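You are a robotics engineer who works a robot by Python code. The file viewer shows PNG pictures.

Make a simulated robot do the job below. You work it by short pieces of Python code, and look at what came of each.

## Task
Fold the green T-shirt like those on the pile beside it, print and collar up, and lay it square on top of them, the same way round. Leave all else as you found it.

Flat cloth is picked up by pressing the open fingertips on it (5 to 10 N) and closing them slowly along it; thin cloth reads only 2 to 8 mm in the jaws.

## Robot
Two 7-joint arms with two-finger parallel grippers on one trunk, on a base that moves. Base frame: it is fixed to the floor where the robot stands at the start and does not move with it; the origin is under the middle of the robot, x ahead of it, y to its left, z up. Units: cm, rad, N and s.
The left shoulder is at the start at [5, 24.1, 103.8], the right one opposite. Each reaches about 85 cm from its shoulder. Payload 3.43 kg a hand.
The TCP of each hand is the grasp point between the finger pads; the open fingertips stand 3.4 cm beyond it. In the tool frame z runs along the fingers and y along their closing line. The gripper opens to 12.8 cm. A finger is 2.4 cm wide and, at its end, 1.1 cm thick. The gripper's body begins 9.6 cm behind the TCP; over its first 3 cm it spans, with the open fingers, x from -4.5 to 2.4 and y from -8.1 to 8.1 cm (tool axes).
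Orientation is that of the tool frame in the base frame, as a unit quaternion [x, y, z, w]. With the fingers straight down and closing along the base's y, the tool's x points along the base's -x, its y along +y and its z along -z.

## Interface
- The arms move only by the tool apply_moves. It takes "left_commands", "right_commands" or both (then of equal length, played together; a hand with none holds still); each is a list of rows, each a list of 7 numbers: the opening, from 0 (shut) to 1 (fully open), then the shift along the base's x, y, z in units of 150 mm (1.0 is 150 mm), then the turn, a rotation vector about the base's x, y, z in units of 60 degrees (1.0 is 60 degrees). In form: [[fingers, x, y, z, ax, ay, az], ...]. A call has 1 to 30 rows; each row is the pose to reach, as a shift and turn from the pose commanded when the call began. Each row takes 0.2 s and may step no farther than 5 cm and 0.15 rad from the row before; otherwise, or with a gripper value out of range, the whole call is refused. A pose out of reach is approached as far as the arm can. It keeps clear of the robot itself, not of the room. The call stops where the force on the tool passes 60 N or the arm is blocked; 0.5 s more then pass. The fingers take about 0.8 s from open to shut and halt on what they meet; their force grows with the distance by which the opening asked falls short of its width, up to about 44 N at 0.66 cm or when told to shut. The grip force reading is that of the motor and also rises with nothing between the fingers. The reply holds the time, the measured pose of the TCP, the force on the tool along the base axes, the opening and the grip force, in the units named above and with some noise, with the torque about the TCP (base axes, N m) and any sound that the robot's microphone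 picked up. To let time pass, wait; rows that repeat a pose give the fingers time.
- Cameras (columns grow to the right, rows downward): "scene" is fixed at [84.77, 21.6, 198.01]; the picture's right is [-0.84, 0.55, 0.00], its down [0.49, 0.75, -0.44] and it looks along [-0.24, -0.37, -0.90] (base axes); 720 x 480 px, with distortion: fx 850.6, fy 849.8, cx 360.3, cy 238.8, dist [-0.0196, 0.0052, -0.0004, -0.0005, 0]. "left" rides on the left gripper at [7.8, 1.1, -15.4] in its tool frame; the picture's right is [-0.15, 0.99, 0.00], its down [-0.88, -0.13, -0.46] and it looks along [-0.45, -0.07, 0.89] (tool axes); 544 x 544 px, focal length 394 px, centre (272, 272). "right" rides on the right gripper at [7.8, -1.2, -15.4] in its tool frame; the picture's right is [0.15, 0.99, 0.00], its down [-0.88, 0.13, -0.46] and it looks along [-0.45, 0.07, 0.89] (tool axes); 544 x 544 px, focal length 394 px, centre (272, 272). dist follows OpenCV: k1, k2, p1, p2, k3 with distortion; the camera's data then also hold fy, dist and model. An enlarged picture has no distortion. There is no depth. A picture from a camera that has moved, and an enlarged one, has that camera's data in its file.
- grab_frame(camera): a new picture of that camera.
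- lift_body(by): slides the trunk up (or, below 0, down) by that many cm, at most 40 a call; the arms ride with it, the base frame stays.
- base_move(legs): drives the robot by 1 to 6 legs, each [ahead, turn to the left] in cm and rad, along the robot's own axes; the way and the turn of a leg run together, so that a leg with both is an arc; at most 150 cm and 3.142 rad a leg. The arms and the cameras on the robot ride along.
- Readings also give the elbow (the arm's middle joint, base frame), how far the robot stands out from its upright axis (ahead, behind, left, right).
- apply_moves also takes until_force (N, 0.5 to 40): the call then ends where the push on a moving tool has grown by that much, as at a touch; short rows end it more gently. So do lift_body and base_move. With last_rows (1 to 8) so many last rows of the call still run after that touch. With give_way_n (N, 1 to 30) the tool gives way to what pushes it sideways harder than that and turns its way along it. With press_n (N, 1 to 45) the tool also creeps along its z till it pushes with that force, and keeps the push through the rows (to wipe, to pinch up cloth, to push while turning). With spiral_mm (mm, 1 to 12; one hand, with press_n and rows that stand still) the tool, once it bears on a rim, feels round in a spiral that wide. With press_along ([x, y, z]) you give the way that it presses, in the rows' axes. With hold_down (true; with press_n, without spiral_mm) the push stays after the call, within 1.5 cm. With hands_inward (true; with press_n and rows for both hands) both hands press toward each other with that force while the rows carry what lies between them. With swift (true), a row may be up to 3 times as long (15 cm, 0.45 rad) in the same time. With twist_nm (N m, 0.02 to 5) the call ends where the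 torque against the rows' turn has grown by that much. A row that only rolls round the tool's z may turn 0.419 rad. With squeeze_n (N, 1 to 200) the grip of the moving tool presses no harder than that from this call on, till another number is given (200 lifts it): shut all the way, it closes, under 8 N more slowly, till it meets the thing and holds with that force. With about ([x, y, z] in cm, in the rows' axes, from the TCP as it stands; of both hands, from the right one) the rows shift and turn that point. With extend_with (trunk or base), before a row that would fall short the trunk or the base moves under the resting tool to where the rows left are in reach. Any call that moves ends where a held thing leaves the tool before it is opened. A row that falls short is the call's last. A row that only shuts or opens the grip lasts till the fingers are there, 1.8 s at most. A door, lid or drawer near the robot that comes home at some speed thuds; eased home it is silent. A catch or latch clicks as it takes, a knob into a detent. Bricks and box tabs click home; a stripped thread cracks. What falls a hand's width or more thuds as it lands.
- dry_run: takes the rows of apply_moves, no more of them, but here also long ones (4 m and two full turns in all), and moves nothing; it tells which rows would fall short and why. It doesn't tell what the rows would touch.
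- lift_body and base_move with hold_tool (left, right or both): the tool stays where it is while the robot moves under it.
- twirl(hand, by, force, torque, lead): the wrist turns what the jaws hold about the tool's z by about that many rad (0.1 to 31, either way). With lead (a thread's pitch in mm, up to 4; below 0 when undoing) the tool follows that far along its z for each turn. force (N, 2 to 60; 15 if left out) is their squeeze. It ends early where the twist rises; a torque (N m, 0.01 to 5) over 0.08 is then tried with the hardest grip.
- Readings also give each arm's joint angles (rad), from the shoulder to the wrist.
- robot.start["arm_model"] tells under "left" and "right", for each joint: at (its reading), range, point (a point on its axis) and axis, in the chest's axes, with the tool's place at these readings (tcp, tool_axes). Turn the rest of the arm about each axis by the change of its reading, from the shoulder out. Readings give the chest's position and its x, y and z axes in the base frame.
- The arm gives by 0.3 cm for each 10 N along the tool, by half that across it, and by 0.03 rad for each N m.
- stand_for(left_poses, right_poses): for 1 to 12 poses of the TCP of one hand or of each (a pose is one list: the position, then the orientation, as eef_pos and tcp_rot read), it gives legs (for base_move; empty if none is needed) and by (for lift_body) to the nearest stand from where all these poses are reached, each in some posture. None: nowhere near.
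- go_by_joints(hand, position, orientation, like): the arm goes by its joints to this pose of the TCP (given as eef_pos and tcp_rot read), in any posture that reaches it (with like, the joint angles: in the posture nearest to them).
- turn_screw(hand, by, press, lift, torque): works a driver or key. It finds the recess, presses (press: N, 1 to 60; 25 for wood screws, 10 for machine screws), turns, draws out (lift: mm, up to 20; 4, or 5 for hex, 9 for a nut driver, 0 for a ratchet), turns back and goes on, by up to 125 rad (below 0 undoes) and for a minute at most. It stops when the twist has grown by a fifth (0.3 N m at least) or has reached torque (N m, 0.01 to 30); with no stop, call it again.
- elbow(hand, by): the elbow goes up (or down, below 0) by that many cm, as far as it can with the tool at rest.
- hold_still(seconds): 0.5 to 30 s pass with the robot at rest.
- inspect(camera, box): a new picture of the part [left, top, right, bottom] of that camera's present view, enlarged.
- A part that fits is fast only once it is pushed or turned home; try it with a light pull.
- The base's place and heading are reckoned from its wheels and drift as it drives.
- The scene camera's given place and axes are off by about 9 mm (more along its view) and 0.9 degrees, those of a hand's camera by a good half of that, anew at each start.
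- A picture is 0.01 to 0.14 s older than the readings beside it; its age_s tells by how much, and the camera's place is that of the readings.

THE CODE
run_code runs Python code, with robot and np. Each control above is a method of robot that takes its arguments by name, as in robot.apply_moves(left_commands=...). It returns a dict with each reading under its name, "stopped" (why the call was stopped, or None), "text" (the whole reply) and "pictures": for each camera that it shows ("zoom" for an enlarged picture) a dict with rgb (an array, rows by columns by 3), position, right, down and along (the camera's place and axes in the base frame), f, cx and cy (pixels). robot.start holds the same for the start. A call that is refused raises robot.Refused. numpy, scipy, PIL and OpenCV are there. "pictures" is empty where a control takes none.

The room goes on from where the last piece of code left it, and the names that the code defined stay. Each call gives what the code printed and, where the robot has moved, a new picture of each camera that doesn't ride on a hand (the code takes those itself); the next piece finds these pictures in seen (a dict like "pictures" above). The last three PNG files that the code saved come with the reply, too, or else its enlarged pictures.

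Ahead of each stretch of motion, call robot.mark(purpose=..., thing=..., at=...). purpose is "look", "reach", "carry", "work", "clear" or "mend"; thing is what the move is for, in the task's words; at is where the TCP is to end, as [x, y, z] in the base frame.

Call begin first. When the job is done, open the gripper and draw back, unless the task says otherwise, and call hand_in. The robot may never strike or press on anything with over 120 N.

Request:
begin()

```text
The code runs in /workdir/runs/start0.
clock: 0.0
left_eef_pos: [43.91, 3.8, 98.41]
left_tcp_rot: [-0.001, 1.0, -0.001, 0.001]
left_ft_force: [0.0, 0.0, 0.0]
left_ft_torque: [0.0, 0.0, 0.0]
left_width: 12.8
left_grip_force: 0.0
left_joint angles: [2.039, 0.29, -1.611, 1.494, -1.131, 1.695, -1.918]
left_elbow: [32.1, 31.1, 117.4]
right_eef_pos: [30.37, -21.55, 106.02]
right_tcp_rot: [0.0, 1.0, 0.001, 0.0]
right_ft_force: [0.0, 0.0, 0.0]
right_ft_torque: [0.0, 0.0, 0.0]
right_width: 12.8
right_grip_force: 0.0
right_joint angles: [-0.188, 2.389, 0.841, 2.002, -0.628, 1.609, -2.246]
right_elbow: [10.7, -44.2, 126.8]
trunk travel left (down, up): [-20.9, 19.2]
robot x, y, heading: [-0.03, -0.15, 0.004]
stands out: [48.0, 28.0, 37.0, 51.0]
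chest position: [0.0, -0.0, 103.81]
chest axes: [[1.0, 0.0, 0.0], [0.0, 1.0, 0.0], [0.0, 0.0, 1.0]]
at 0 s; pictures: scene
```

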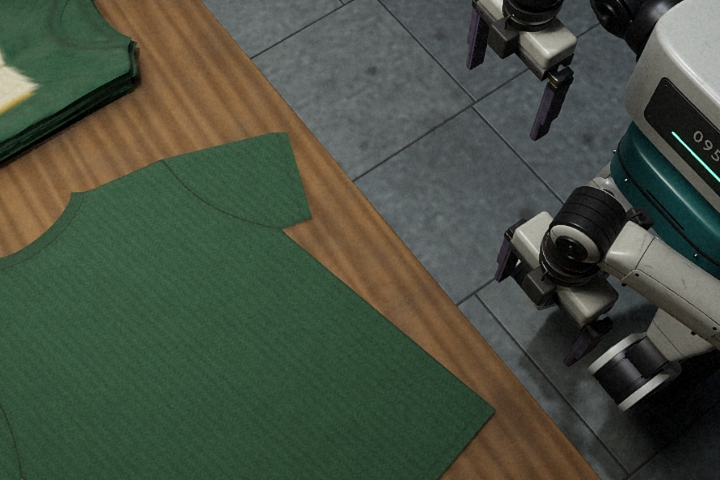

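```python
import numpy as np, cv2, json
from PIL import Image
print(robot.start.keys())
print({k:v for k,v in robot.start.items() if k not in ('pictures','text')})
P={}
for c in ['scene','left','right']:
    r=robot.grab_frame(camera=c)
    p=r['pictures'][c]; P[c]=p
    print(c,{k:v for k,v in p.items() if k!='rgb'})
    Image.fromarray(p['rgb']).save(f'{c}0.png')
```

```text
dict_keys(['stopped', 'text', 'clock', 'left_eef_pos', 'left_tcp_rot', 'left_ft_force', 'left_ft_torque', 'left_width', 'left_grip_force', 'left_joint angles', 'left_elbow', 'right_eef_pos', 'right_tcp_rot', 'right_ft_force', 'right_ft_torque', 'right_width', 'right_grip_force', 'right_joint angles', 'right_elbow', 'trunk travel left (down, up)', 'robot x, y, heading', 'stands out', 'chest position', 'chest axes', 'pictures', 'arm_model'])
{'stopped': None, 'clock': 0.0, 'left_eef_pos': [43.91, 3.8, 98.41], 'left_tcp_rot': [-0.001, 1.0, -0.001, 0.001], 'left_ft_force': [0.0, 0.0, 0.0], 'left_ft_torque': [0.0, 0.0, 0.0], 'left_width': 12.8, 'left_grip_force': 0.0, 'left_joint angles': [2.039, 0.29, -1.611, 1.494, -1.131, 1.695, -1.918], 'left_elbow': [32.1, 31.1, 117.4], 'right_eef_pos': [30.37, -21.55, 106.02], 'right_tcp_rot': [0.0, 1.0, 0.001, 0.0], 'right_ft_force': [0.0, 0.0, 0.0], 'right_ft_torque': [0.0, 0.0, 0.0], 'right_width': 12.8, 'right_grip_force': 0.0, 'right_joint angles': [-0.188, 2.389, 0.841, 2.002, -0.628, 1.609, -2.246], 'right_elbow': [10.7, -44.2, 126.8], 'trunk travel left (down, up)': [-20.9, 19.2], 'robot x, y, heading': [-0.03, -0.15, 0.004], 'stands out': [48.0, 28.0, 37.0, 51.0], 'chest position': [0.0, -0.0, 103.81], 'chest axes': [[1.0, 0.0, 0.0], [0.0, 1.0, 0.0], [0.0, 0.0, 1.0]], 'arm_model': {'left': {'at': [2.03889, 0.29042, -1.61164, 1.49418, -1.13028, 1.69524, -1.91794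], 'range': [[-1.15192, 2.96706], [-0.40143, 2.56563], [-2.56563, 2.56563], [0.03491, 2.51327], [-2.86234, 2.86234], [-2.00713, 2.00713], [-3.00197, 3.00197]], 'point': [[5.0, 17.67, 0.0], [5.0, 24.11, 0.0], [12.95, 26.78, 4.02], [32.05, 31.08, 13.59], [36.97, 22.84, 15.64], [43.87, 3.82, 18.2], [43.88, 3.81, 12.7]], 'axis': [[0.0, -1.0, 0.0], [-0.4512, 0.0, 0.8924], [-0.8551, -0.2864, -0.4323], [0.4404, 0.0391, -0.897], [-0.3385, 0.9326, -0.1255], [0.94, 0.3413, 0.001], [-0.0015, 0.001, 1.0]], 'slides': [False, False, False, False, False, False, False], 'tcp': [43.91, 3.8, -5.4], 'tool_axes': [[-1.0, -0.0012, -0.0015], [-0.0012, 1.0, -0.001], [0.0015, -0.001, -1.0]]}, 'right': {'at': [-0.18867, 2.38901, 0.84073, 2.00277, -0.62762, 1.60954, -2.24554], 'range': [[-1.15192, 2.96706], [-0.40143, 2.56563], [-2.56563, 2.56563], [0.03491, 2.51327], [-2.86234, 2.86234], [-2.00713, 2.00713], [-3.00197, 3.00197]], 'point': [[5.0, -17.68, 0.0], [5.0, -24.12, 0.0], [6.27, -30.47, 6.67], [10.75, -44.22, 22.98], [17.62, -37.51, 24.98], [30.36, -21.6, 25.81], [30.36, -21.59, 20.31]], 'axis': [[0.0, -1.0, 0.0], [-0.9822, 0.0, 0.1876], [0.1369, -0.6835, 0.717], [-0.6463, 0.4868, 0.5876], [0.6244, 0.78, 0.0406], [-0.7807, 0.6249, 0.0011], [0.0004, 0.0022, -1.0]], 'slides': [False, False, False, False, False, False, False], 'tcp': [30.37, -21.55, 2.21], 'tool_axes': [[-1.0, 0.0002, -0.0004], [0.0002, 1.0, 0.0022], [0.0004, 0.0022, -1.0]]}}}
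scene {'position': array([ 84.77,  21.6 , 198.01]), 'right': array([-0.8361,  0.5486,  0.    ]), 'down': array([ 0.4931,  0.7516, -0.4382]), 'along': array([-0.2404, -0.3663, -0.8989]), 'f': 850.6, 'cx': 360.3, 'cy': 238.8, 'fy': 849.8, 'dist': array([-0.0196,  0.0052, -0.0004, -0.0005,  0.    ]), 'model': 'radial', 'age_s': 0.034}
left {'position': array([ 36.21,   4.86, 113.76]), 'right': array([1.454e-01, 9.894e-01, 4.000e-04]), 'down': array([ 0.8801, -0.1296,  0.4567]), 'along': array([ 0.4518, -0.0661, -0.8897]), 'f': 393.5, 'cx': 272.0, 'cy': 272.0, 'age_s': 0.03}
right {'position': array([ 22.57, -22.67, 121.41]), 'right': array([-0.1459,  0.9893,  0.003 ]), 'down': array([0.8807, 0.1284, 0.456 ]), 'along': array([ 0.4508,  0.0691, -0.89  ]), 'f': 393.5, 'cx': 272.0, 'cy': 272.0, 'age_s': 0.033}
at 0 s; pictures: scene0.png, left0.png, right0.png
```

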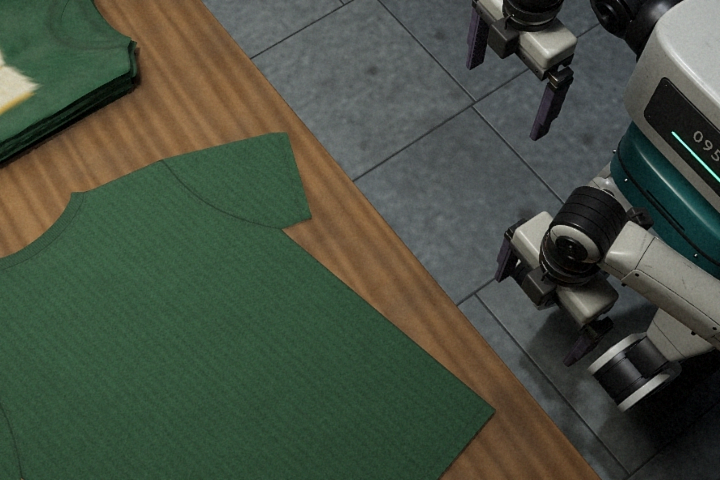

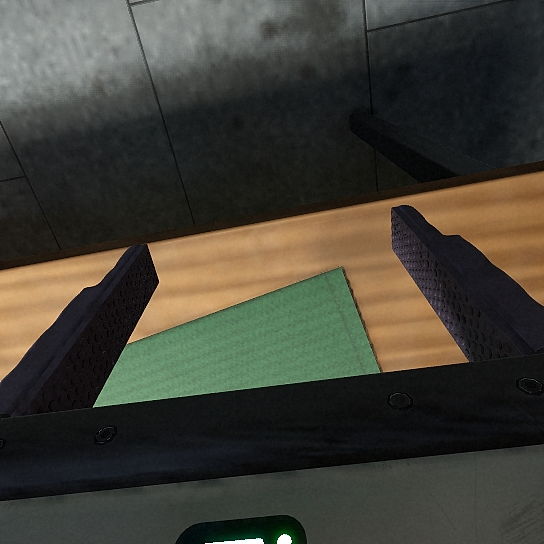

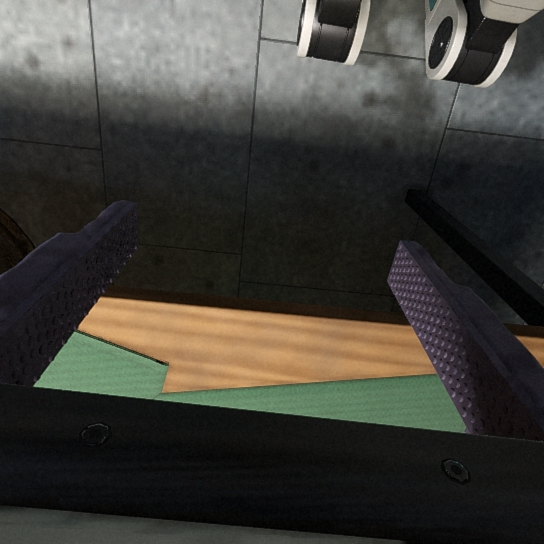

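```python
def ray(p,u,v):
    if 'dist' in p and p.get('dist') is not None:
        K=np.array([[p['f'],0,p['cx']],[0,p.get('fy',p['f']),p['cy']],[0,0,1]])
        x,y=cv2.undistortPoints(np.array([[[u,v]]],float),K,np.array(p['dist'],float))[0,0]
    else:
        x=(u-p['cx'])/p['f']; y=(v-p['cy'])/p['f']
    d=np.array(p['along'])+x*np.array(p['right'])+y*np.array(p['down'])
    return np.array(p['position'],float),d/np.linalg.norm(d)
def onz(p,u,v,z):
    o,d=ray(p,u,v); return o+d*(z-o[2])/d[2]
def tri(*obs):
    A=np.zeros((3,3));b=np.zeros(3)
    rs=[ray(*o) for o in obs]
    for o,d in rs:
        M=np.eye(3)-np.outer(d,d);A+=M;b+=M@o
    X=np.linalg.solve(A,b)
    return X,[np.linalg.norm(np.cross(X-o,d)) for o,d in rs]
def proj(p,X):
    X=np.asarray(X,float)-np.array(p['position'])
    z=X@np.array(p['along']);x=X@np.array(p['right'])/z;y=X@np.array(p['down'])/z
    if p.get('dist') is not None:
        k1,k2,p1,p2,k3=p['dist'];r2=x*x+y*y;k=1+k1*r2+k2*r2**2+k3*r2**3
        x,y=x*k+2*p1*x*y+p2*(r2+2*x*x),y*k+p1*(r2+2*y*y)+2*p2*x*y
    u=p['cx']+p['f']*x; v=p['cy']+p.get('fy',p['f'])*y
    return np.where(z>0,u,-1e4),np.where(z>0,v,-1e4)
def ortho(p,z,xr=(30,130),yr=(-100,40),s=7,grid=True):
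    # image: up = +x, left=+y
    xs=np.arange(xr[1],xr[0],-1/s);ys=np.arange(yr[1],yr[0],-1/s)
    X,Y=np.meshgrid(xs,ys,indexing='ij')
    u,v=proj(p,np.stack([X,Y,np.full_like(X,z)],-1))
    im=cv2.remap(p['rgb'],u.astype(np.float32),v.astype(np.float32),cv2.INTER_CUBIC)
    if grid: im=drawgrid(im,xr,yr,s)
    return im
def drawgrid(im,xr,yr,s,step=10):
    im=im.copy();ov=im.copy()
    for x in range(int(np.ceil(xr[0]/step)*step),int(xr[1])+1,step):
        r=int(round((xr[1]-x)*s));cv2.line(ov,(0,r),(im.shape[1],r),(255,255,255),1);cv2.putText(im,str(x),(2,r-2),0,0.4,(255,255,0),1);cv2.putText(ov,str(x),(2,r-2),0,0.4,(255,255,0),1)
    for y in range(int(np.ceil(yr[0]/step)*step),int(yr[1])+1,step):
        c=int(round((yr[1]-y)*s));cv2.line(ov,(c,0),(c,im.shape[0]),(255,255,255),1);cv2.putText(im,str(y),(c+2,12),0,0.4,(255,255,0),1);cv2.putText(ov,str(y),(c+2,12),0,0.4,(255,255,0),1)
    return cv2.addWeighted(im,0.75,ov,0.25,0)
def save(im,n): Image.fromarray(im).save(n)
print(tri((P['scene'],495,410),(P['left'],342,267)))
print(tri((P['scene'],312,218),(P['right'],167,364)))
print(tri((P['scene'],284,229),(P['right'],161,394)))
z=tri((P['scene'],495,410),(P['left'],342,267))[0][2]
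save(ortho(P['scene'],z),'o.png')
r=robot.inspect(camera='scene',box=[0,0,240,180]); save(r['pictures']['zoom']['rgb'],'z.png')
```

```text
(array([52.59295204,  7.71981063, 82.95289669]), [np.float64(1.032457187974233), np.float64(1.0324571879742266)])
(array([ 57.91118812, -31.76615055,  82.08471075]), [np.float64(0.8437914509007591), np.float64(0.8437914509007678)])
(array([ 62.60245237, -32.26724705,  82.65201542]), [np.float64(0.8056062385348677), np.float64(0.8056062385348636)])
at 0 s; pictures: o.png, z.png
```

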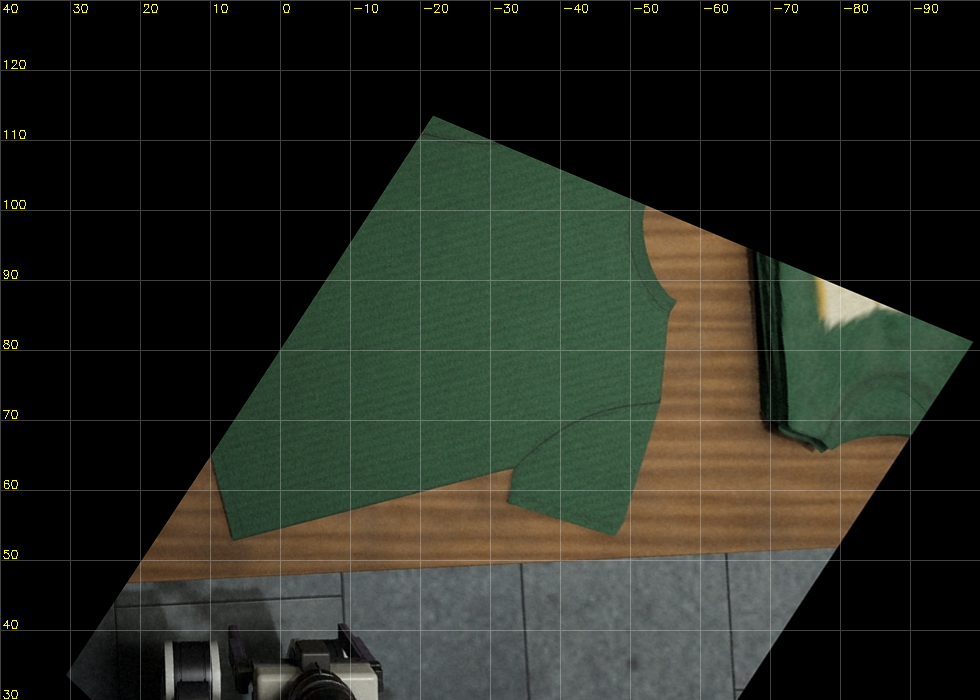

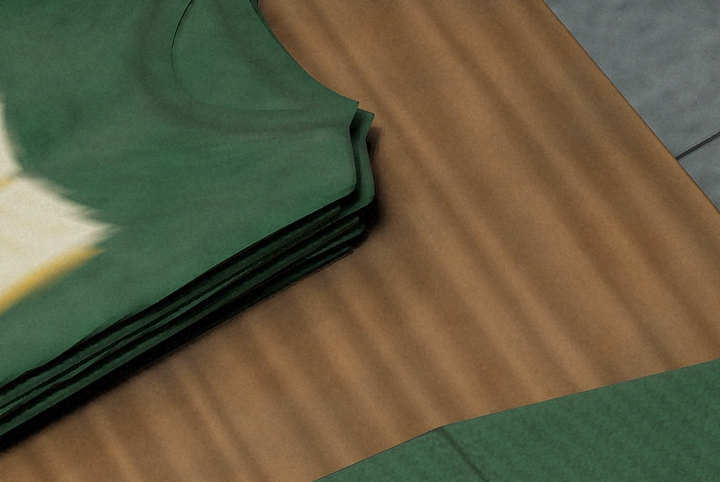

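```python
from scipy.spatial.transform import Rotation as Ro, Slerp
D=Ro.from_quat([0,1,0,0])
def ori(yaw=0,tilt=0,roll=0):
    # degrees; tilt>0: fingers point forward along yaw; roll about tool z
    return Ro.from_euler('z',yaw,degrees=True)*Ro.from_euler('y',-tilt,degrees=True)*D*Ro.from_euler('z',roll,degrees=True)
S={'r':robot.start}
def upd(r):
    S['r']=r; return r
def pose(h):
    r=S['r']; return np.array(r[h+'_eef_pos'],float),Ro.from_quat(r[h+'_tcp_rot'])
def show(r=None):
    r=r or S['r']
    print('t',r['clock'],'stopped',r['stopped'],'base',r.get('robot x, y, heading'),'chest',r.get('chest position'),'out',r.get('stands out'))
    for h in ('left','right'):
        print(h,r[h+'_eef_pos'],'z',np.round(Ro.from_quat(r[h+'_tcp_rot']).apply([0,0,1]),2),'F',r[h+'_ft_force'],'w',r[h+'_width'],'g',r[h+'_grip_force'],'q',r[h+'_joint angles'],'el',r[h+'_elbow'])
def rows_from(h,traj,start=None):
    p0,R0=start or pose(h)
    return [[float(np.clip(g,0,1)),*map(float,(np.array(p)-p0)/15),*map(float,(R*R0.inv()).as_rotvec()/(np.pi/3))] for p,R,g in traj]
def ease(n):
    t=np.arange(1,n+1)/n
    return 0.5*t+0.5*(3*t**2-2*t**3)
def line(p0,R0,g0,p1,R1,g1,n,e=True):
    sl=Slerp([0,1],Ro.concatenate([R0,R1]))
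    ts=ease(n) if e else np.arange(1,n+1)/n
    return [(np.array(p0)+(np.array(p1)-np.array(p0))*t,sl(min(t,1.0)),g0+(g1-g0)*t) for t in ts]
def nneed(p0,R0,p1,R1,dp=3.8,da=0.115):
    return int(max(1,np.ceil(np.linalg.norm(np.array(p1)-p0)/dp),np.ceil((R1*R0.inv()).magnitude()/da)))
def goto(L=None,R=None,n=None,dry=False,**kw):
    T={'left':L,'right':R}; T={h:v for h,v in T.items() if v is not None}
    N=n or max(nneed(*pose(h),v[0],v[1]) for h,v in T.items())
    a={h+'_commands':rows_from(h,line(*pose(h),v[2],v[0],v[1],v[2],N)) for h,v in T.items()}
    if dry:
        r=robot.dry_run(**a); print(r['text']); return r
    r=upd(robot.apply_moves(**a,**kw)); show(r); return r
def grab(c,name=None):
    p=robot.grab_frame(camera=c)['pictures'][c]
    if name: save(p['rgb'],name)
    return p
Lt=([52,4,122],ori(-15,28),1); Rt=([50,-45,122],ori(-35,28),1)
goto(Lt,Rt,dry=True)
print(tri((P['scene'],635,372),(P['right'],470,40)))
```

```text
every row is in reach
(array([13.57879956, 10.69638573, 41.24613495]), [np.float64(1.0029561288770075), np.float64(1.0029561288770021)])
at 0 s; pictures: scene
```

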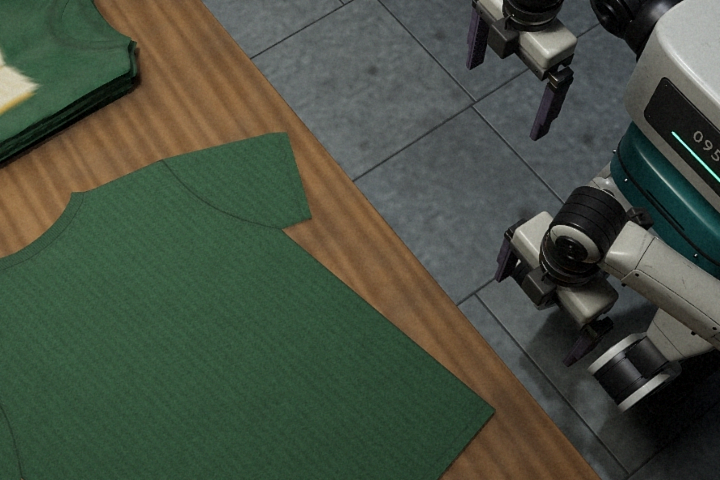

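```python
fl=ortho(P['right'],0,xr=(0,130),yr=(-120,70),s=4); 
robot.mark(purpose='look',thing='green T-shirt and the pile',at=[50,-45,122])
goto(Lt,Rt)
P1={c:grab(c,c+'1.png') for c in ('left','right')}
save(np.clip(fl.astype(float)*2.0,0,255).astype(np.uint8),'floor.png')
```

```text
t 2.5 stopped None base [-0.03, -0.15, 0.004] chest [0.01, -0.0, 103.8] out [56.0, 28.0, 34.0, 53.0]
left [51.96, 3.97, 122.0] z [ 0.45 -0.12 -0.88] F [-1.8, 0.5, -1.0] w 12.8 g 0.1 q [2.342, 0.152, -1.463, 0.951, -1.326, 1.772, -2.519] el [27.0, 26.9, 125.5]
right [50.01, -45.06, 122.03] z [ 0.39 -0.26 -0.88] F [-3.2, 1.1, -0.7] w 12.8 g 0.1 q [-0.356, 2.503, 0.717, 1.028, -1.168, 1.7, -2.475] el [15.3, -41.5, 127.3]
at 2 s; pictures: scene, left1.png, right1.png, floor.png
```

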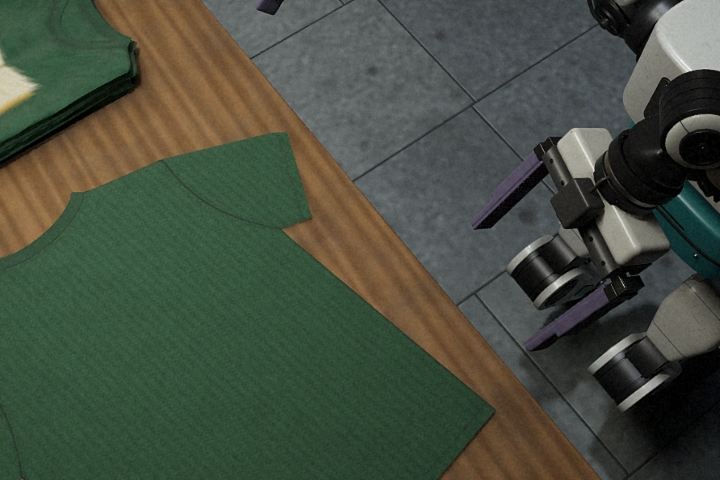

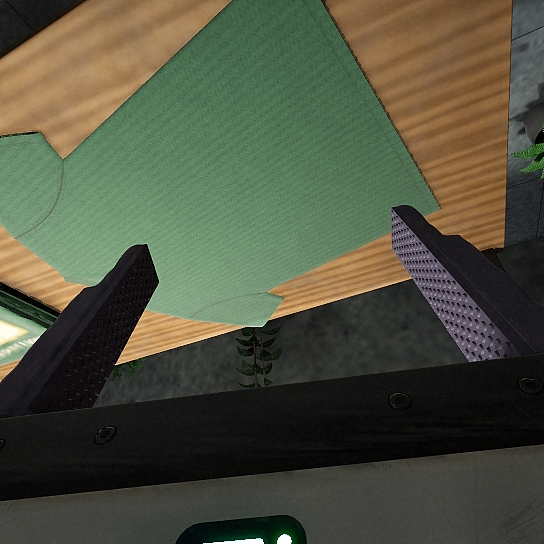

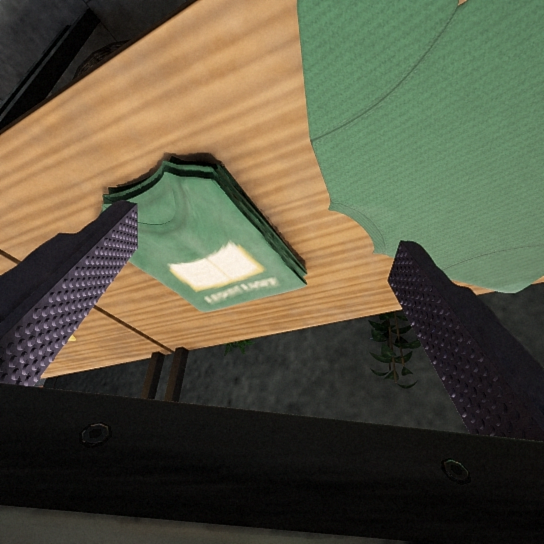

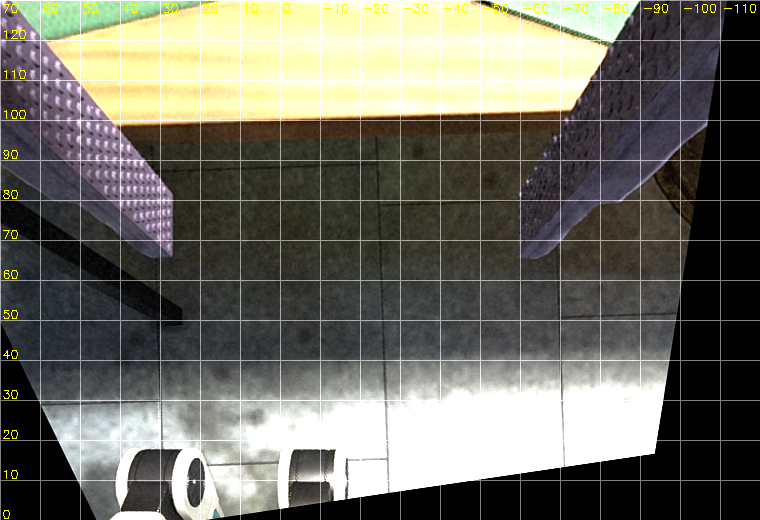

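```python
save(ortho(P1['left'],82.5,xr=(40,140),yr=(-100,45),s=7),'ol.png')
save(ortho(P1['right'],82.5,xr=(40,140),yr=(-150,-5),s=7),'or.png')
zr=robot.inspect(camera='right',box=[90,120,330,360])['pictures']['zoom']; save(zr['rgb'],'zr.png'); print(zr['rgb'].shape)
```

```text
(544, 544, 3)
at 2 s; pictures: ol.png, or.png, zr.png
```

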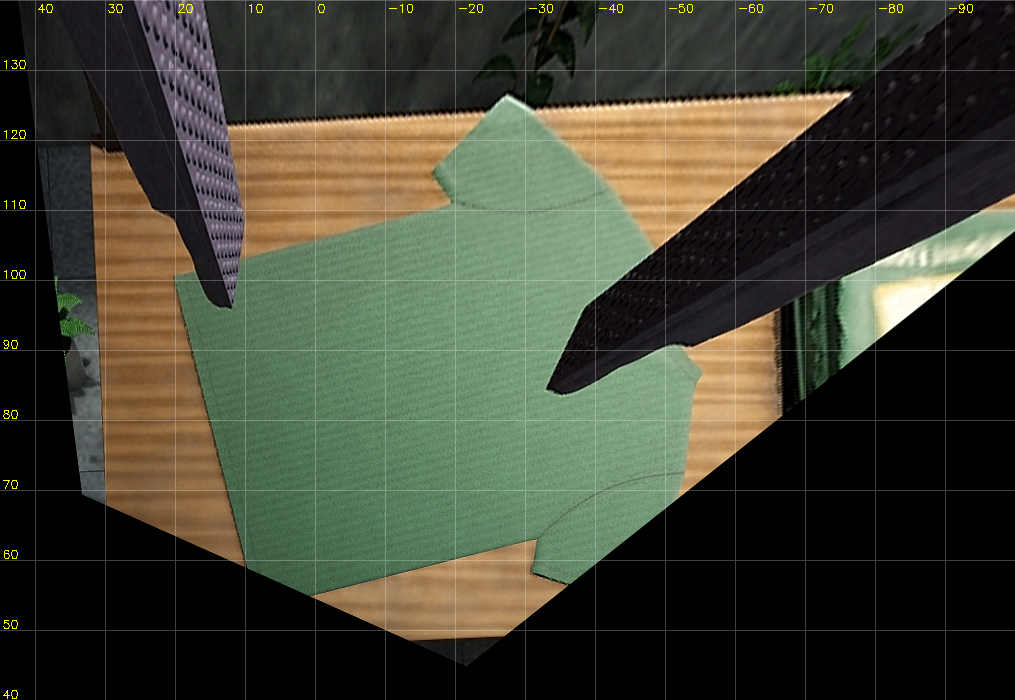

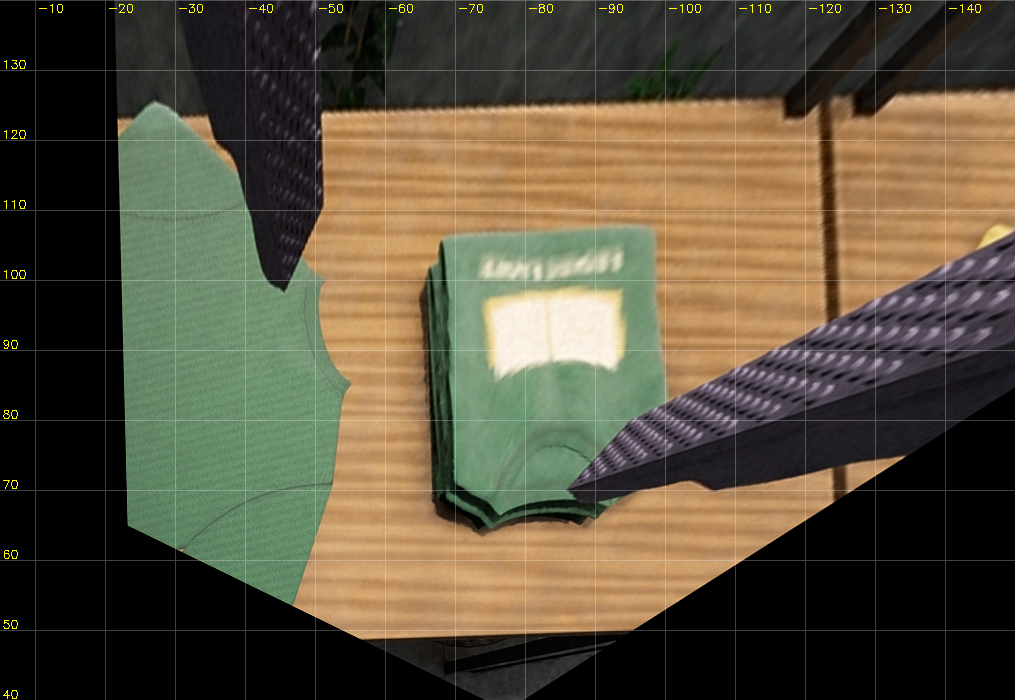

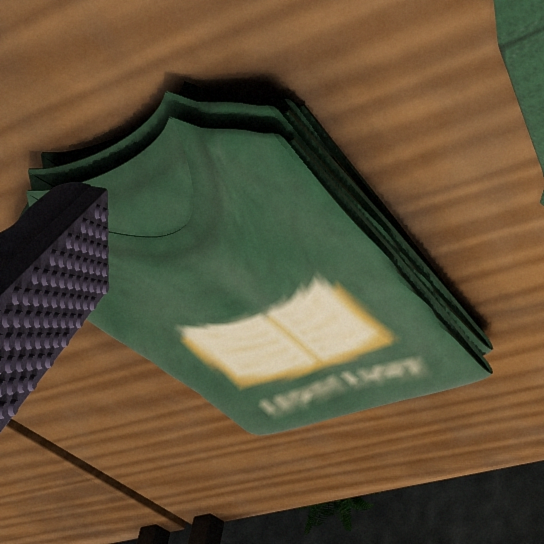

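```python
def crops(items,name,half=16,k=8):
    ims=[]
    for lab,p,u,v in items:
        M=np.array([[k,0,-(u-half)*k],[0,k,-(v-half)*k]],float)
        im=cv2.warpAffine(p['rgb'],M,(2*half*k,2*half*k),flags=cv2.INTER_CUBIC)
        c=half*k
        cv2.circle(im,(c,c),2,(255,0,0),-1); cv2.putText(im,f'{lab} {u},{v}',(3,14),0,0.5,(255,255,0),1)
        ims.append(im)
    while len(ims)%5: ims.append(np.zeros_like(ims[0]))
    save(np.vstack([np.hstack(ims[i:i+5]) for i in range(0,len(ims),5)]),name)
V={'s':P['scene'],'l0':P['left'],'r0':P['right'],'l1':P1['left'],'r1':P1['right']}
obs=[('A','s',495,410),('B','s',284,229),('C','s',312,218),('D','s',287,132),('E','s',162,159),('F','s',72,192),
('A','l0',342,267),('C','r0',167,364),('B','r0',161,394),
('B','l1',63,159),('C','l1',39,131),('F','l1',66,279),('G','l1',440,208),('H','l1',268,293),('I','l1',285,296),('J','l1',263,326),
('E','r1',310,140),('F','r1',328,208),('K','r1',375,251),('B','r1',459,6),('J','r1',512,293),
('pn','s',119,34),('pn','r1',165,172),('ps','s',118,64),('ps','r1',214,180)]
crops([(a+b,V[b],u,v) for a,b,u,v in obs],'c.png',half=12,k=8)
```

```text
at 2 s; pictures: c.png
```

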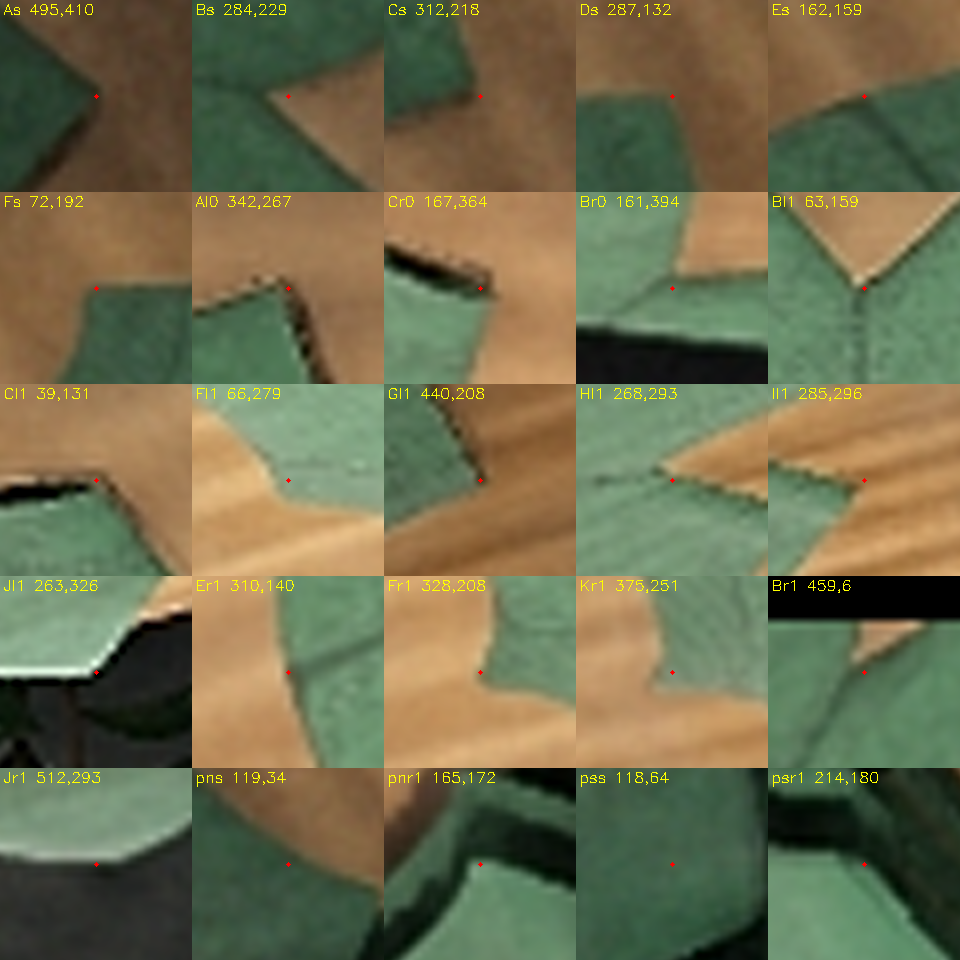

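```python
from scipy.optimize import least_squares
obs=[('A','s',495,410),('B','s',281.3,228.5),('C','s',311.5,217.5),('D','s',287,132),('E','s',161.7,159.3),('F','s',71,191.6),
('A','l0',341,267),('C','r0',168.5,365),('B','r0',161.3,392.4),
('B','l1',62.5,159),('C','l1',39,131.5),('F','l1',65.5,281),('G','l1',440,208.5),('H','l1',266.3,291.7),('I','l1',285,296.5),
('E','r1',310,140),('F','r1',328,209.3),('K','r1',373,253),('B','r1',458,5),
('pn','s',133.5,40),('pn','r1',164.5,171.5)]
CAL={'scene':np.zeros(6),'left':np.zeros(6),'right':np.zeros(6)}
def corr(p,c):
    # c: rotation (rad) and shift (cm) in camera axes
    M=np.array([p['right'],p['down'],p['along']],float).T
    q=dict(p); M2=M@Ro.from_rotvec(c[:3]).as_matrix()
    q['right'],q['down'],q['along']=M2.T; q['position']=np.array(p['position'])+M@c[3:]
    return q
camof={'s':'scene','l0':'left','l1':'left','r0':'right','r1':'right'}
names=sorted({o[0] for o in obs})
def bundle(ztab=None):
    x0=np.concatenate([np.zeros(18),[82.5]]+[onz(V[[o for o in obs if o[0]==n][0][1]],*[o for o in obs if o[0]==n][0][2:],82.5) for n in names])
    def res(x):
        C={'scene':x[:6],'left':x[6:12],'right':x[12:18]}; X=dict(zip(names,x[19:].reshape(-1,3)))
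        r=[]
        for n,v,u,w in obs:
            a,b=proj(corr(V[v],C[camof[v]]),X[n]); r+=[(a-u)/0.8,(b-w)/0.8]
        for k,sa,sp in (('scene',0.009,0.55),('left',0.0055,0.3),('right',0.0055,0.3)):
            r+=list(C[k][:3]/sa)+list(C[k][3:]/sp)
        for n in names:
            if n[0]!='p': r.append((X[n][2]-x[18])/0.1)
        if ztab: r.append((x[18]-ztab)/0.1)
        return np.array(r,float)
    s=least_squares(res,x0); x=s.x
    CAL.update({'scene':x[:6],'left':x[6:12],'right':x[12:18]})
    print('z',x[18],'cost',s.cost); print(np.round(s.fun[:2*len(obs)],1)); print({k:np.round(v,3) for k,v in CAL.items()})
    return dict(zip(names,x[19:].reshape(-1,3))),x[18]
X,ZT=bundle()
for n in names: print(n,np.round(X[n],1))
a=(X['B']-X['A']+X['H']-X['G'])[:2];a/=np.linalg.norm(a);b=np.array([-a[1],a[0]]);print(a,b,np.degrees(np.arctan2(b[1],b[0])))
for n in names: print(n,np.round([(X[n]-X['A'])[:2]@a,(X[n]-X['A'])[:2]@b],1))
zp=X['pn'][2]
i1=ortho(corr(P1['right'],CAL['right']),zp,xr=(55,110),yr=(-105,-55),s=12)
i2=ortho(corr(P['scene'],CAL['scene']),zp,xr=(55,110),yr=(-105,-55),s=12)
save(np.hstack([i1,i2]),'pile.png')
```

```text
z 83.00748708555051 cost 9.366259103875025
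[ 0.1 -0.3  0.5  1.3 -0.3  0.5  0.  -0.   0.4 -0.1  0.2 -0.3  0.2  0.2
 -0.3 -0.  -0.2  0.3 -0.4 -0.3 -0.1 -0.5  0.   0.5 -0.  -0.   0.  -0.
 -0.  -0.   0.   0.5  0.3  0.1  0.  -0.  -0.5  0.  -0.6 -1.   0.8 -0.8]
{'scene': array([-0.001,  0.01 ,  0.007,  0.575,  0.406, -0.312]), 'left': array([ 0.003, -0.009,  0.001, -0.142, -0.114, -0.441]), 'right': array([-0.005, -0.001,  0.004, -0.153,  0.063,  0.197])}
A [51.9  8.3 83. ]
B [ 61.8 -31.6  83. ]
C [ 57.  -30.8  83. ]
D [ 51.9 -46.   83. ]
E [ 71.  -52.6  83. ]
F [ 85.4 -55.3  83. ]
G [99.  19.5 83. ]
H [109.3 -19.7  83. ]
I [113.4 -16.6  83. ]
K [100.4 -51.6  83. ]
pn [ 64.5 -73.5  86.4]
[ 0.24756401 -0.96887154] [0.96887154 0.24756401] 14.333409288009594
A [0. 0.]
B [41.  -0.3]
C [39.1 -4.7]
D [ 52.6 -13.5]
E [63.7  3.4]
F [69.9 16.7]
G [ 0.8 48.4]
H [41.3 48.7]
I [39.3 53.4]
K [70.  32.1]
pn [82.3 -8.1]
at 2 s; pictures: pile.png
```

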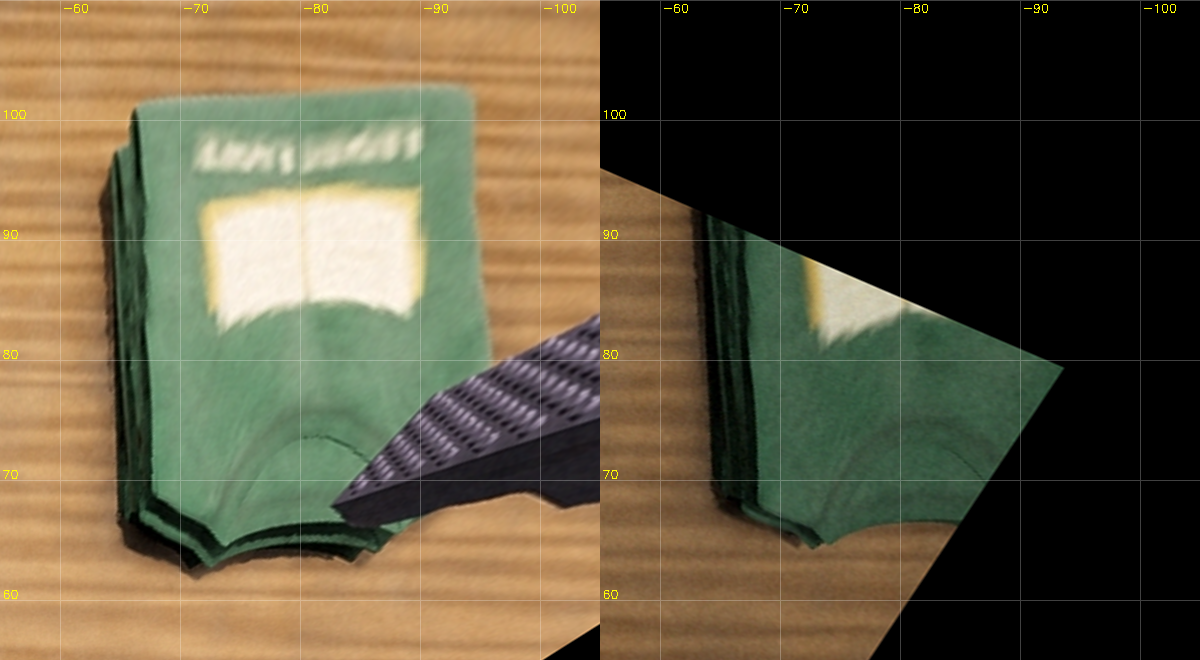

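```python
sc=corr(P['scene'],CAL['scene'])
for uv in [(205,0),(400,236),(598,478)]: print('edge',onz(sc,*uv,82.8))
l1=corr(P1['left'],CAL['left'])
for uv in [(512,10),(505,247)]: print('end',onz(l1,*uv,82.8))
def ony(p,u,v,y):
    o,d=ray(p,u,v); return o+d*(y-o[1])/d[1]
for nm,uv in [('disp',(680,130)),('disp low',(668,150)),('chest',(625,100)),('teal',(611,170)),('teal',(625,200)),('teal',(660,237)),('teal',(700,270))]:
    print(nm,[np.round(ony(sc,*uv,y),1) for y in (-10,-5,0,5)])
r=robot.inspect(camera='scene',box=[480,0,720,480]); save(r['pictures']['zoom']['rgb'],'z.png')
im=P['scene']['rgb'][0:480,440:720]; save(cv2.resize(im,None,fx=2,fy=2,interpolation=cv2.INTER_CUBIC),'z2.png')
print(robot.stand_for(right_poses=[[103,-29,86.5,*ori(0,30).as_quat()]],left_poses=[[89,16,86.5,*ori(0,10).as_quat()]]))
```

```text
edge [ 49.39473851 -77.36023661  82.8       ]
edge [ 47.46489448 -20.84249482  82.8       ]
edge [46.14403516 23.24987284 82.8       ]
end [68.32447044 29.51647455 82.8       ]
end [117.9839099   31.48305677  82.8       ]
disp [array([  2.1, -10. ,  87.3]), array([ 14.9,  -5. , 104.5]), array([ 27.6,   0. , 121.6]), array([ 40.4,   5. , 138.7])]
disp low [array([  2. , -10. ,  81.3]), array([14.8, -5. , 99.4]), array([ 27.5,   0. , 117.4]), array([ 40.3,   5. , 135.5])]
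chest [array([ 22.7, -10. , 111.5]), array([ 32.3,  -5. , 124.9]), array([ 41.9,   0. , 138.3]), array([ 51.4,   5. , 151.7])]
teal [array([ 17. , -10. ,  89.1]), array([ 27.5,  -5. , 105.9]), array([ 37.9,   0. , 122.8]), array([ 48.4,   5. , 139.7])]
teal [array([  6.6, -10. ,  69.1]), array([18.7, -5. , 89.1]), array([ 30.7,   0. , 109. ]), array([ 42.8,   5. , 129. ])]
teal [array([-22.3, -10. ,  21.6]), array([-5.8, -5. , 48.9]), array([10.7,  0. , 76.2]), array([ 27.3,   5. , 103.5])]
teal [array([-83. , -10. , -73.8]), array([-57.1,  -5. , -31.8]), array([-31.2,   0. ,  10.3]), array([-5.3,  5. , 52.3])]
{'stopped': None, 'text': 'legs: [[0.0, -0.244], [30.92, 0.0], [0.0, 0.244]]\nby: 0.0', 'legs': [[0.0, -0.244], [30.92, 0.0], [0.0, 0.244]], 'by': 0.0, 'pictures': {}}
at 2 s; pictures: scene, z.png, z2.png
```

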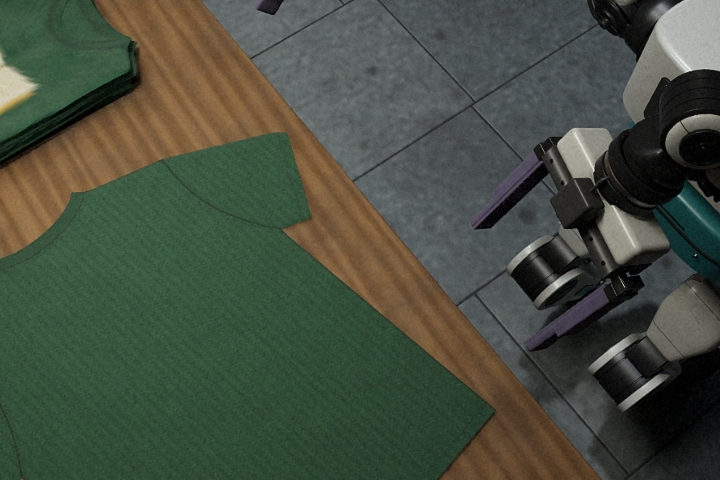

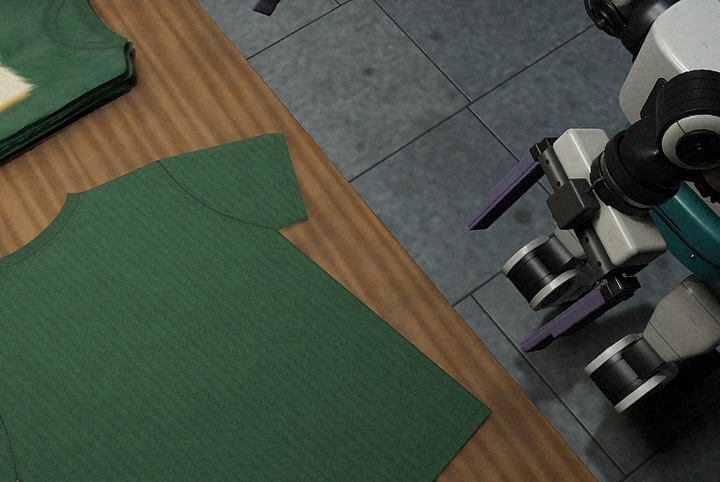

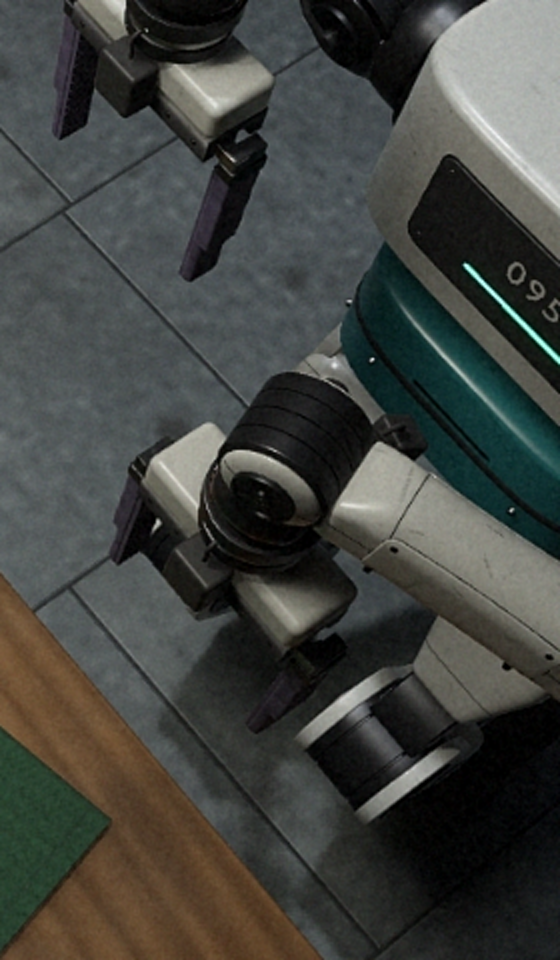

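```python
A0=X['A'][:2].copy(); a0=a.copy(); b0=b.copy()
def st(s,t,z=0,fr=None):
    A,aa,bb=fr or (A0,a0,b0)
    q=A+s*aa+t*bb; return np.array([q[0],q[1],z])
OP=5.6
gl=st(4.4,1.9,88.0); gr=st(49.9,-9.3,88.0)
Lt=(gl,ori(14.3,0),OP/12.8); Rt=(gr,ori(-18.8,0),OP/12.8)
print(gl,gr)
goto(Lt,Rt,dry=True)
robot.mark(purpose='reach',thing='near hem corner and sleeve of the green T-shirt',at=list(map(float,gr)))
goto(Lt,Rt,n=12)
P2={c:grab(c,c+'2.png') for c in ('left','right')}
```

```text
[54.86752159  4.47679106 88.        ] [ 55.2803226  -42.37958093  88.        ]
every row is in reach
t 5.4 stopped None base [-0.03, -0.15, 0.004] chest [-0.02, -0.01, 103.76] out [60.0, 28.0, 34.0, 51.0]
left [54.89, 4.5, 88.01] z [ 0.    0.01 -1.  ] F [1.7, 0.2, 0.7] w 5.63 g 0.0 q [1.805, 0.154, -1.716, 1.086, -1.323, 1.593, -1.967] el [35.2, 26.9, 110.7]
right [55.24, -42.34, 87.92] z [ 0. -0. -1.] F [-3.0, -0.4, 0.5] w 5.6 g 0.0 q [-0.976, 2.395, 0.689, 1.115, -0.988, 1.389, -2.69] el [25.4, -44.2, 115.7]
at 5 s; pictures: scene, left2.png, right2.png
```

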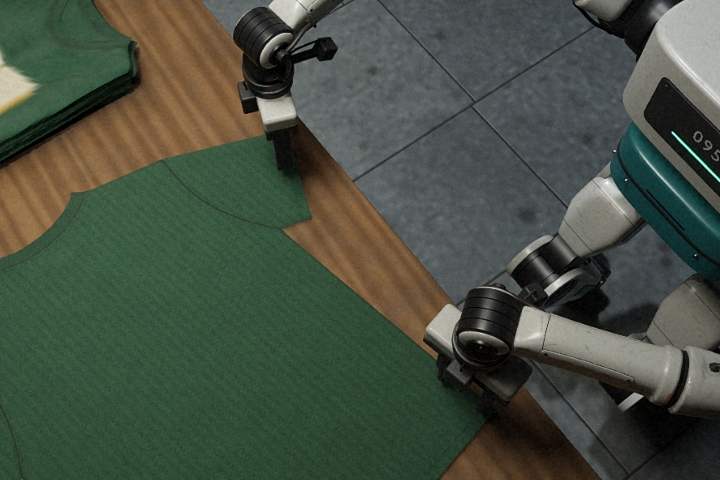

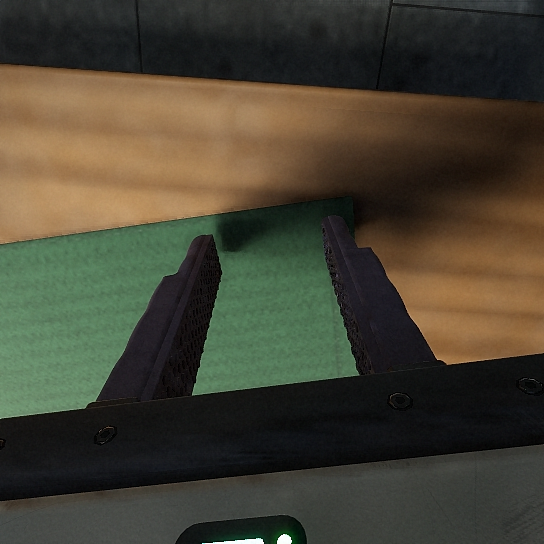

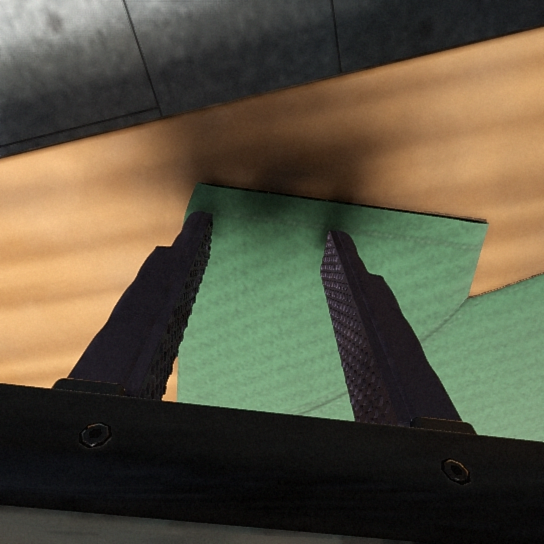

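```python
print(onz(corr(P2['left'],CAL['left']),352,197,83),onz(corr(P2['right'],CAL['right']),199,183,83),onz(corr(P2['right'],CAL['right']),487,223,83))
g=OP/12.8
r=upd(robot.apply_moves(left_commands=[[g,0,0,-0.5/15,0,0,0]]+[[g,0,0,-1.0/15,0,0,0]]*4,right_commands=[[g,0,0,-0.5/15,0,0,0]]+[[g,0,0,-1.0/15,0,0,0]]*4,press_n=7)); show(); print(r['text'])
P3={c:grab(c,c+'3.png') for c in ('left','right')}
```

```text
[52.41077529  8.21495605 83.        ] [ 52.10842224 -45.69003602  83.        ] [ 57.12204622 -30.93517233  83.        ]
t 6.8 stopped None base [-0.03, -0.15, 0.004] chest [-0.01, -0.0, 103.76] out [60.0, 28.0, 34.0, 52.0]
left [54.91, 4.51, 85.7] z [ 0.    0.01 -1.  ] F [-0.1, 0.6, 3.3] w 5.63 g 0.1 q [1.77, 0.161, -1.73, 1.108, -1.347, 1.555, -1.957] el [35.4, 27.1, 109.6]
right [55.23, -42.35, 86.26] z [ 0. -0. -1.] F [-1.8, 0.8, 1.1] w 5.6 g 0.1 q [-1.0, 2.389, 0.681, 1.131, -0.993, 1.353, -2.684] el [25.6, -44.4, 115.2]
clock: 6.8
left_eef_pos: [54.91, 4.51, 85.7]
left_tcp_rot: [-0.128, 0.992, 0.005, 0.002]
left_ft_force: [-0.1, 0.6, 3.3]
left_mean force: [0.26, 0.43, 1.41]
left_ft_torque: [-0.21, 0.05, -0.02]
left_width: 5.63
left_grip_force: 0.1
left_joint angles: [1.77, 0.161, -1.73, 1.108, -1.347, 1.555, -1.957]
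left_elbow: [35.4, 27.1, 109.6]
right_eef_pos: [55.23, -42.35, 86.26]
right_tcp_rot: [0.164, 0.986, -0.001, 0.002]
right_ft_force: [-1.8, 0.8, 1.1]
right_mean force: [-2.01, 0.93, 1.18]
right_ft_torque: [-0.14, -0.4, 0.06]
right_width: 5.6
right_grip_force: 0.1
right_joint angles: [-1.0, 2.389, 0.681, 1.131, -0.993, 1.353, -2.684]
right_elbow: [25.6, -44.4, 115.2]
left joints allow a turn about the tool's z of: [1.047, -5.061]
right joints allow a turn about the tool's z of: [5.76, -0.349]
trunk travel left (down, up): [-20.9, 19.2]
robot x, y, heading: [-0.03, -0.15, 0.004]
stands out: [60.0, 28.0, 34.0, 52.0]
chest position: [-0.01, -0.0, 103.76]
chest axes: [[1.0, 0.0, 0.0002], [0.0, 1.0, 0.0], [-0.0002, 0.0, 1.0]]
at 8 s; pictures: scene, left3.png, right3.png
```

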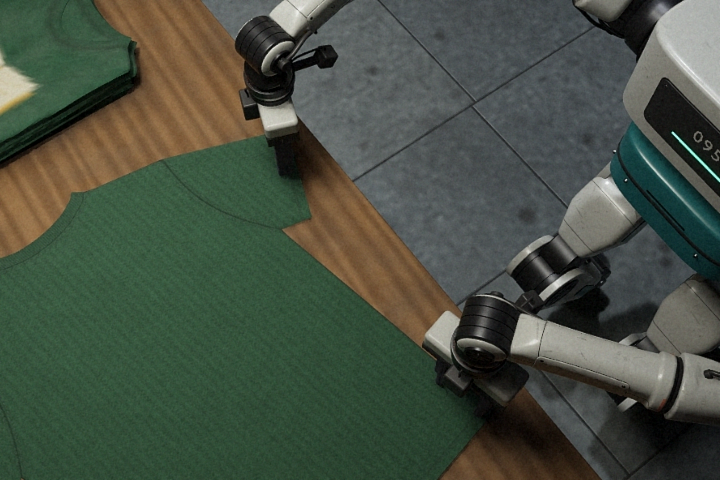

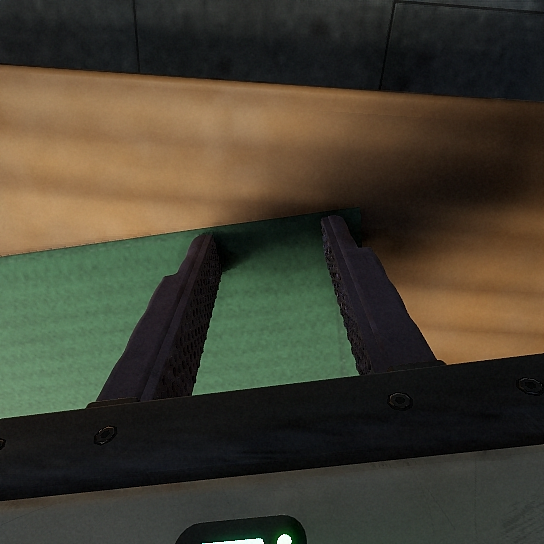

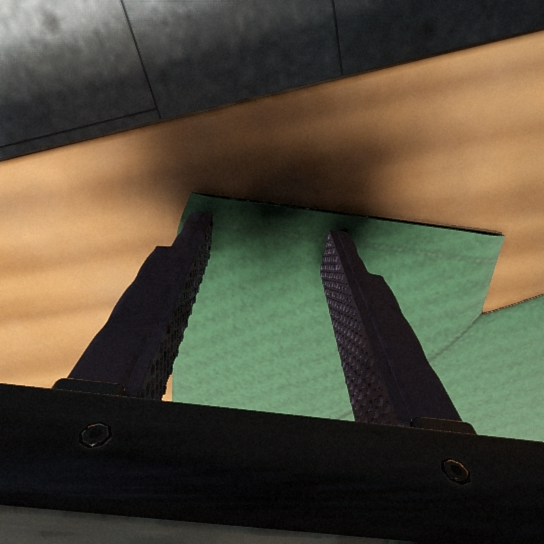

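```python
def pinch_rows(op,shift,nstill=4,n=8,nend=3,dz=0):
    g=op/12.8; sh=np.array(shift,float)/15
    rows=[[g,0,0,dz/15,0,0,0]]*nstill
    for i in range(1,n+1):
        f=i/n; rows=rows+[[g*(1-f),sh[0]*f,sh[1]*f,dz/15,0,0,0]]
    return rows+[rows[-1]]*nend
robot.mark(purpose='reach',thing='near hem corner and sleeve of the green T-shirt',at=[55.6,-41.2,85.6])
r=upd(robot.apply_moves(left_commands=pinch_rows(OP,a0*2.2,nstill=5),right_commands=pinch_rows(OP,np.array([0.323,0.947])*1.2,nstill=5,dz=-0.45),press_n=7.5)); show()
P4={c:grab(c,c+'4.png') for c in ('left','right')}
```

```text
t 11.0 stopped None base [-0.03, -0.15, 0.004] chest [-0.1, 0.03, 103.76] out [60.0, 28.0, 32.0, 51.0]
left [55.42, 2.51, 85.64] z [ 0.  0. -1.] F [-0.1, 2.1, 8.8] w 0.31 g 44.0 q [1.758, 0.091, -1.723, 1.023, -1.347, 1.555, -1.969] el [35.6, 25.0, 109.2]
right [55.57, -41.25, 85.64] z [ 0.01 -0.01 -1.  ] F [-2.4, -3.3, 6.1] w 0.52 g 5.7 q [-1.016, 2.41, 0.682, 1.136, -0.988, 1.332, -2.656] el [26.2, -43.9, 115.0]
at 11 s; pictures: scene, left4.png, right4.png
```

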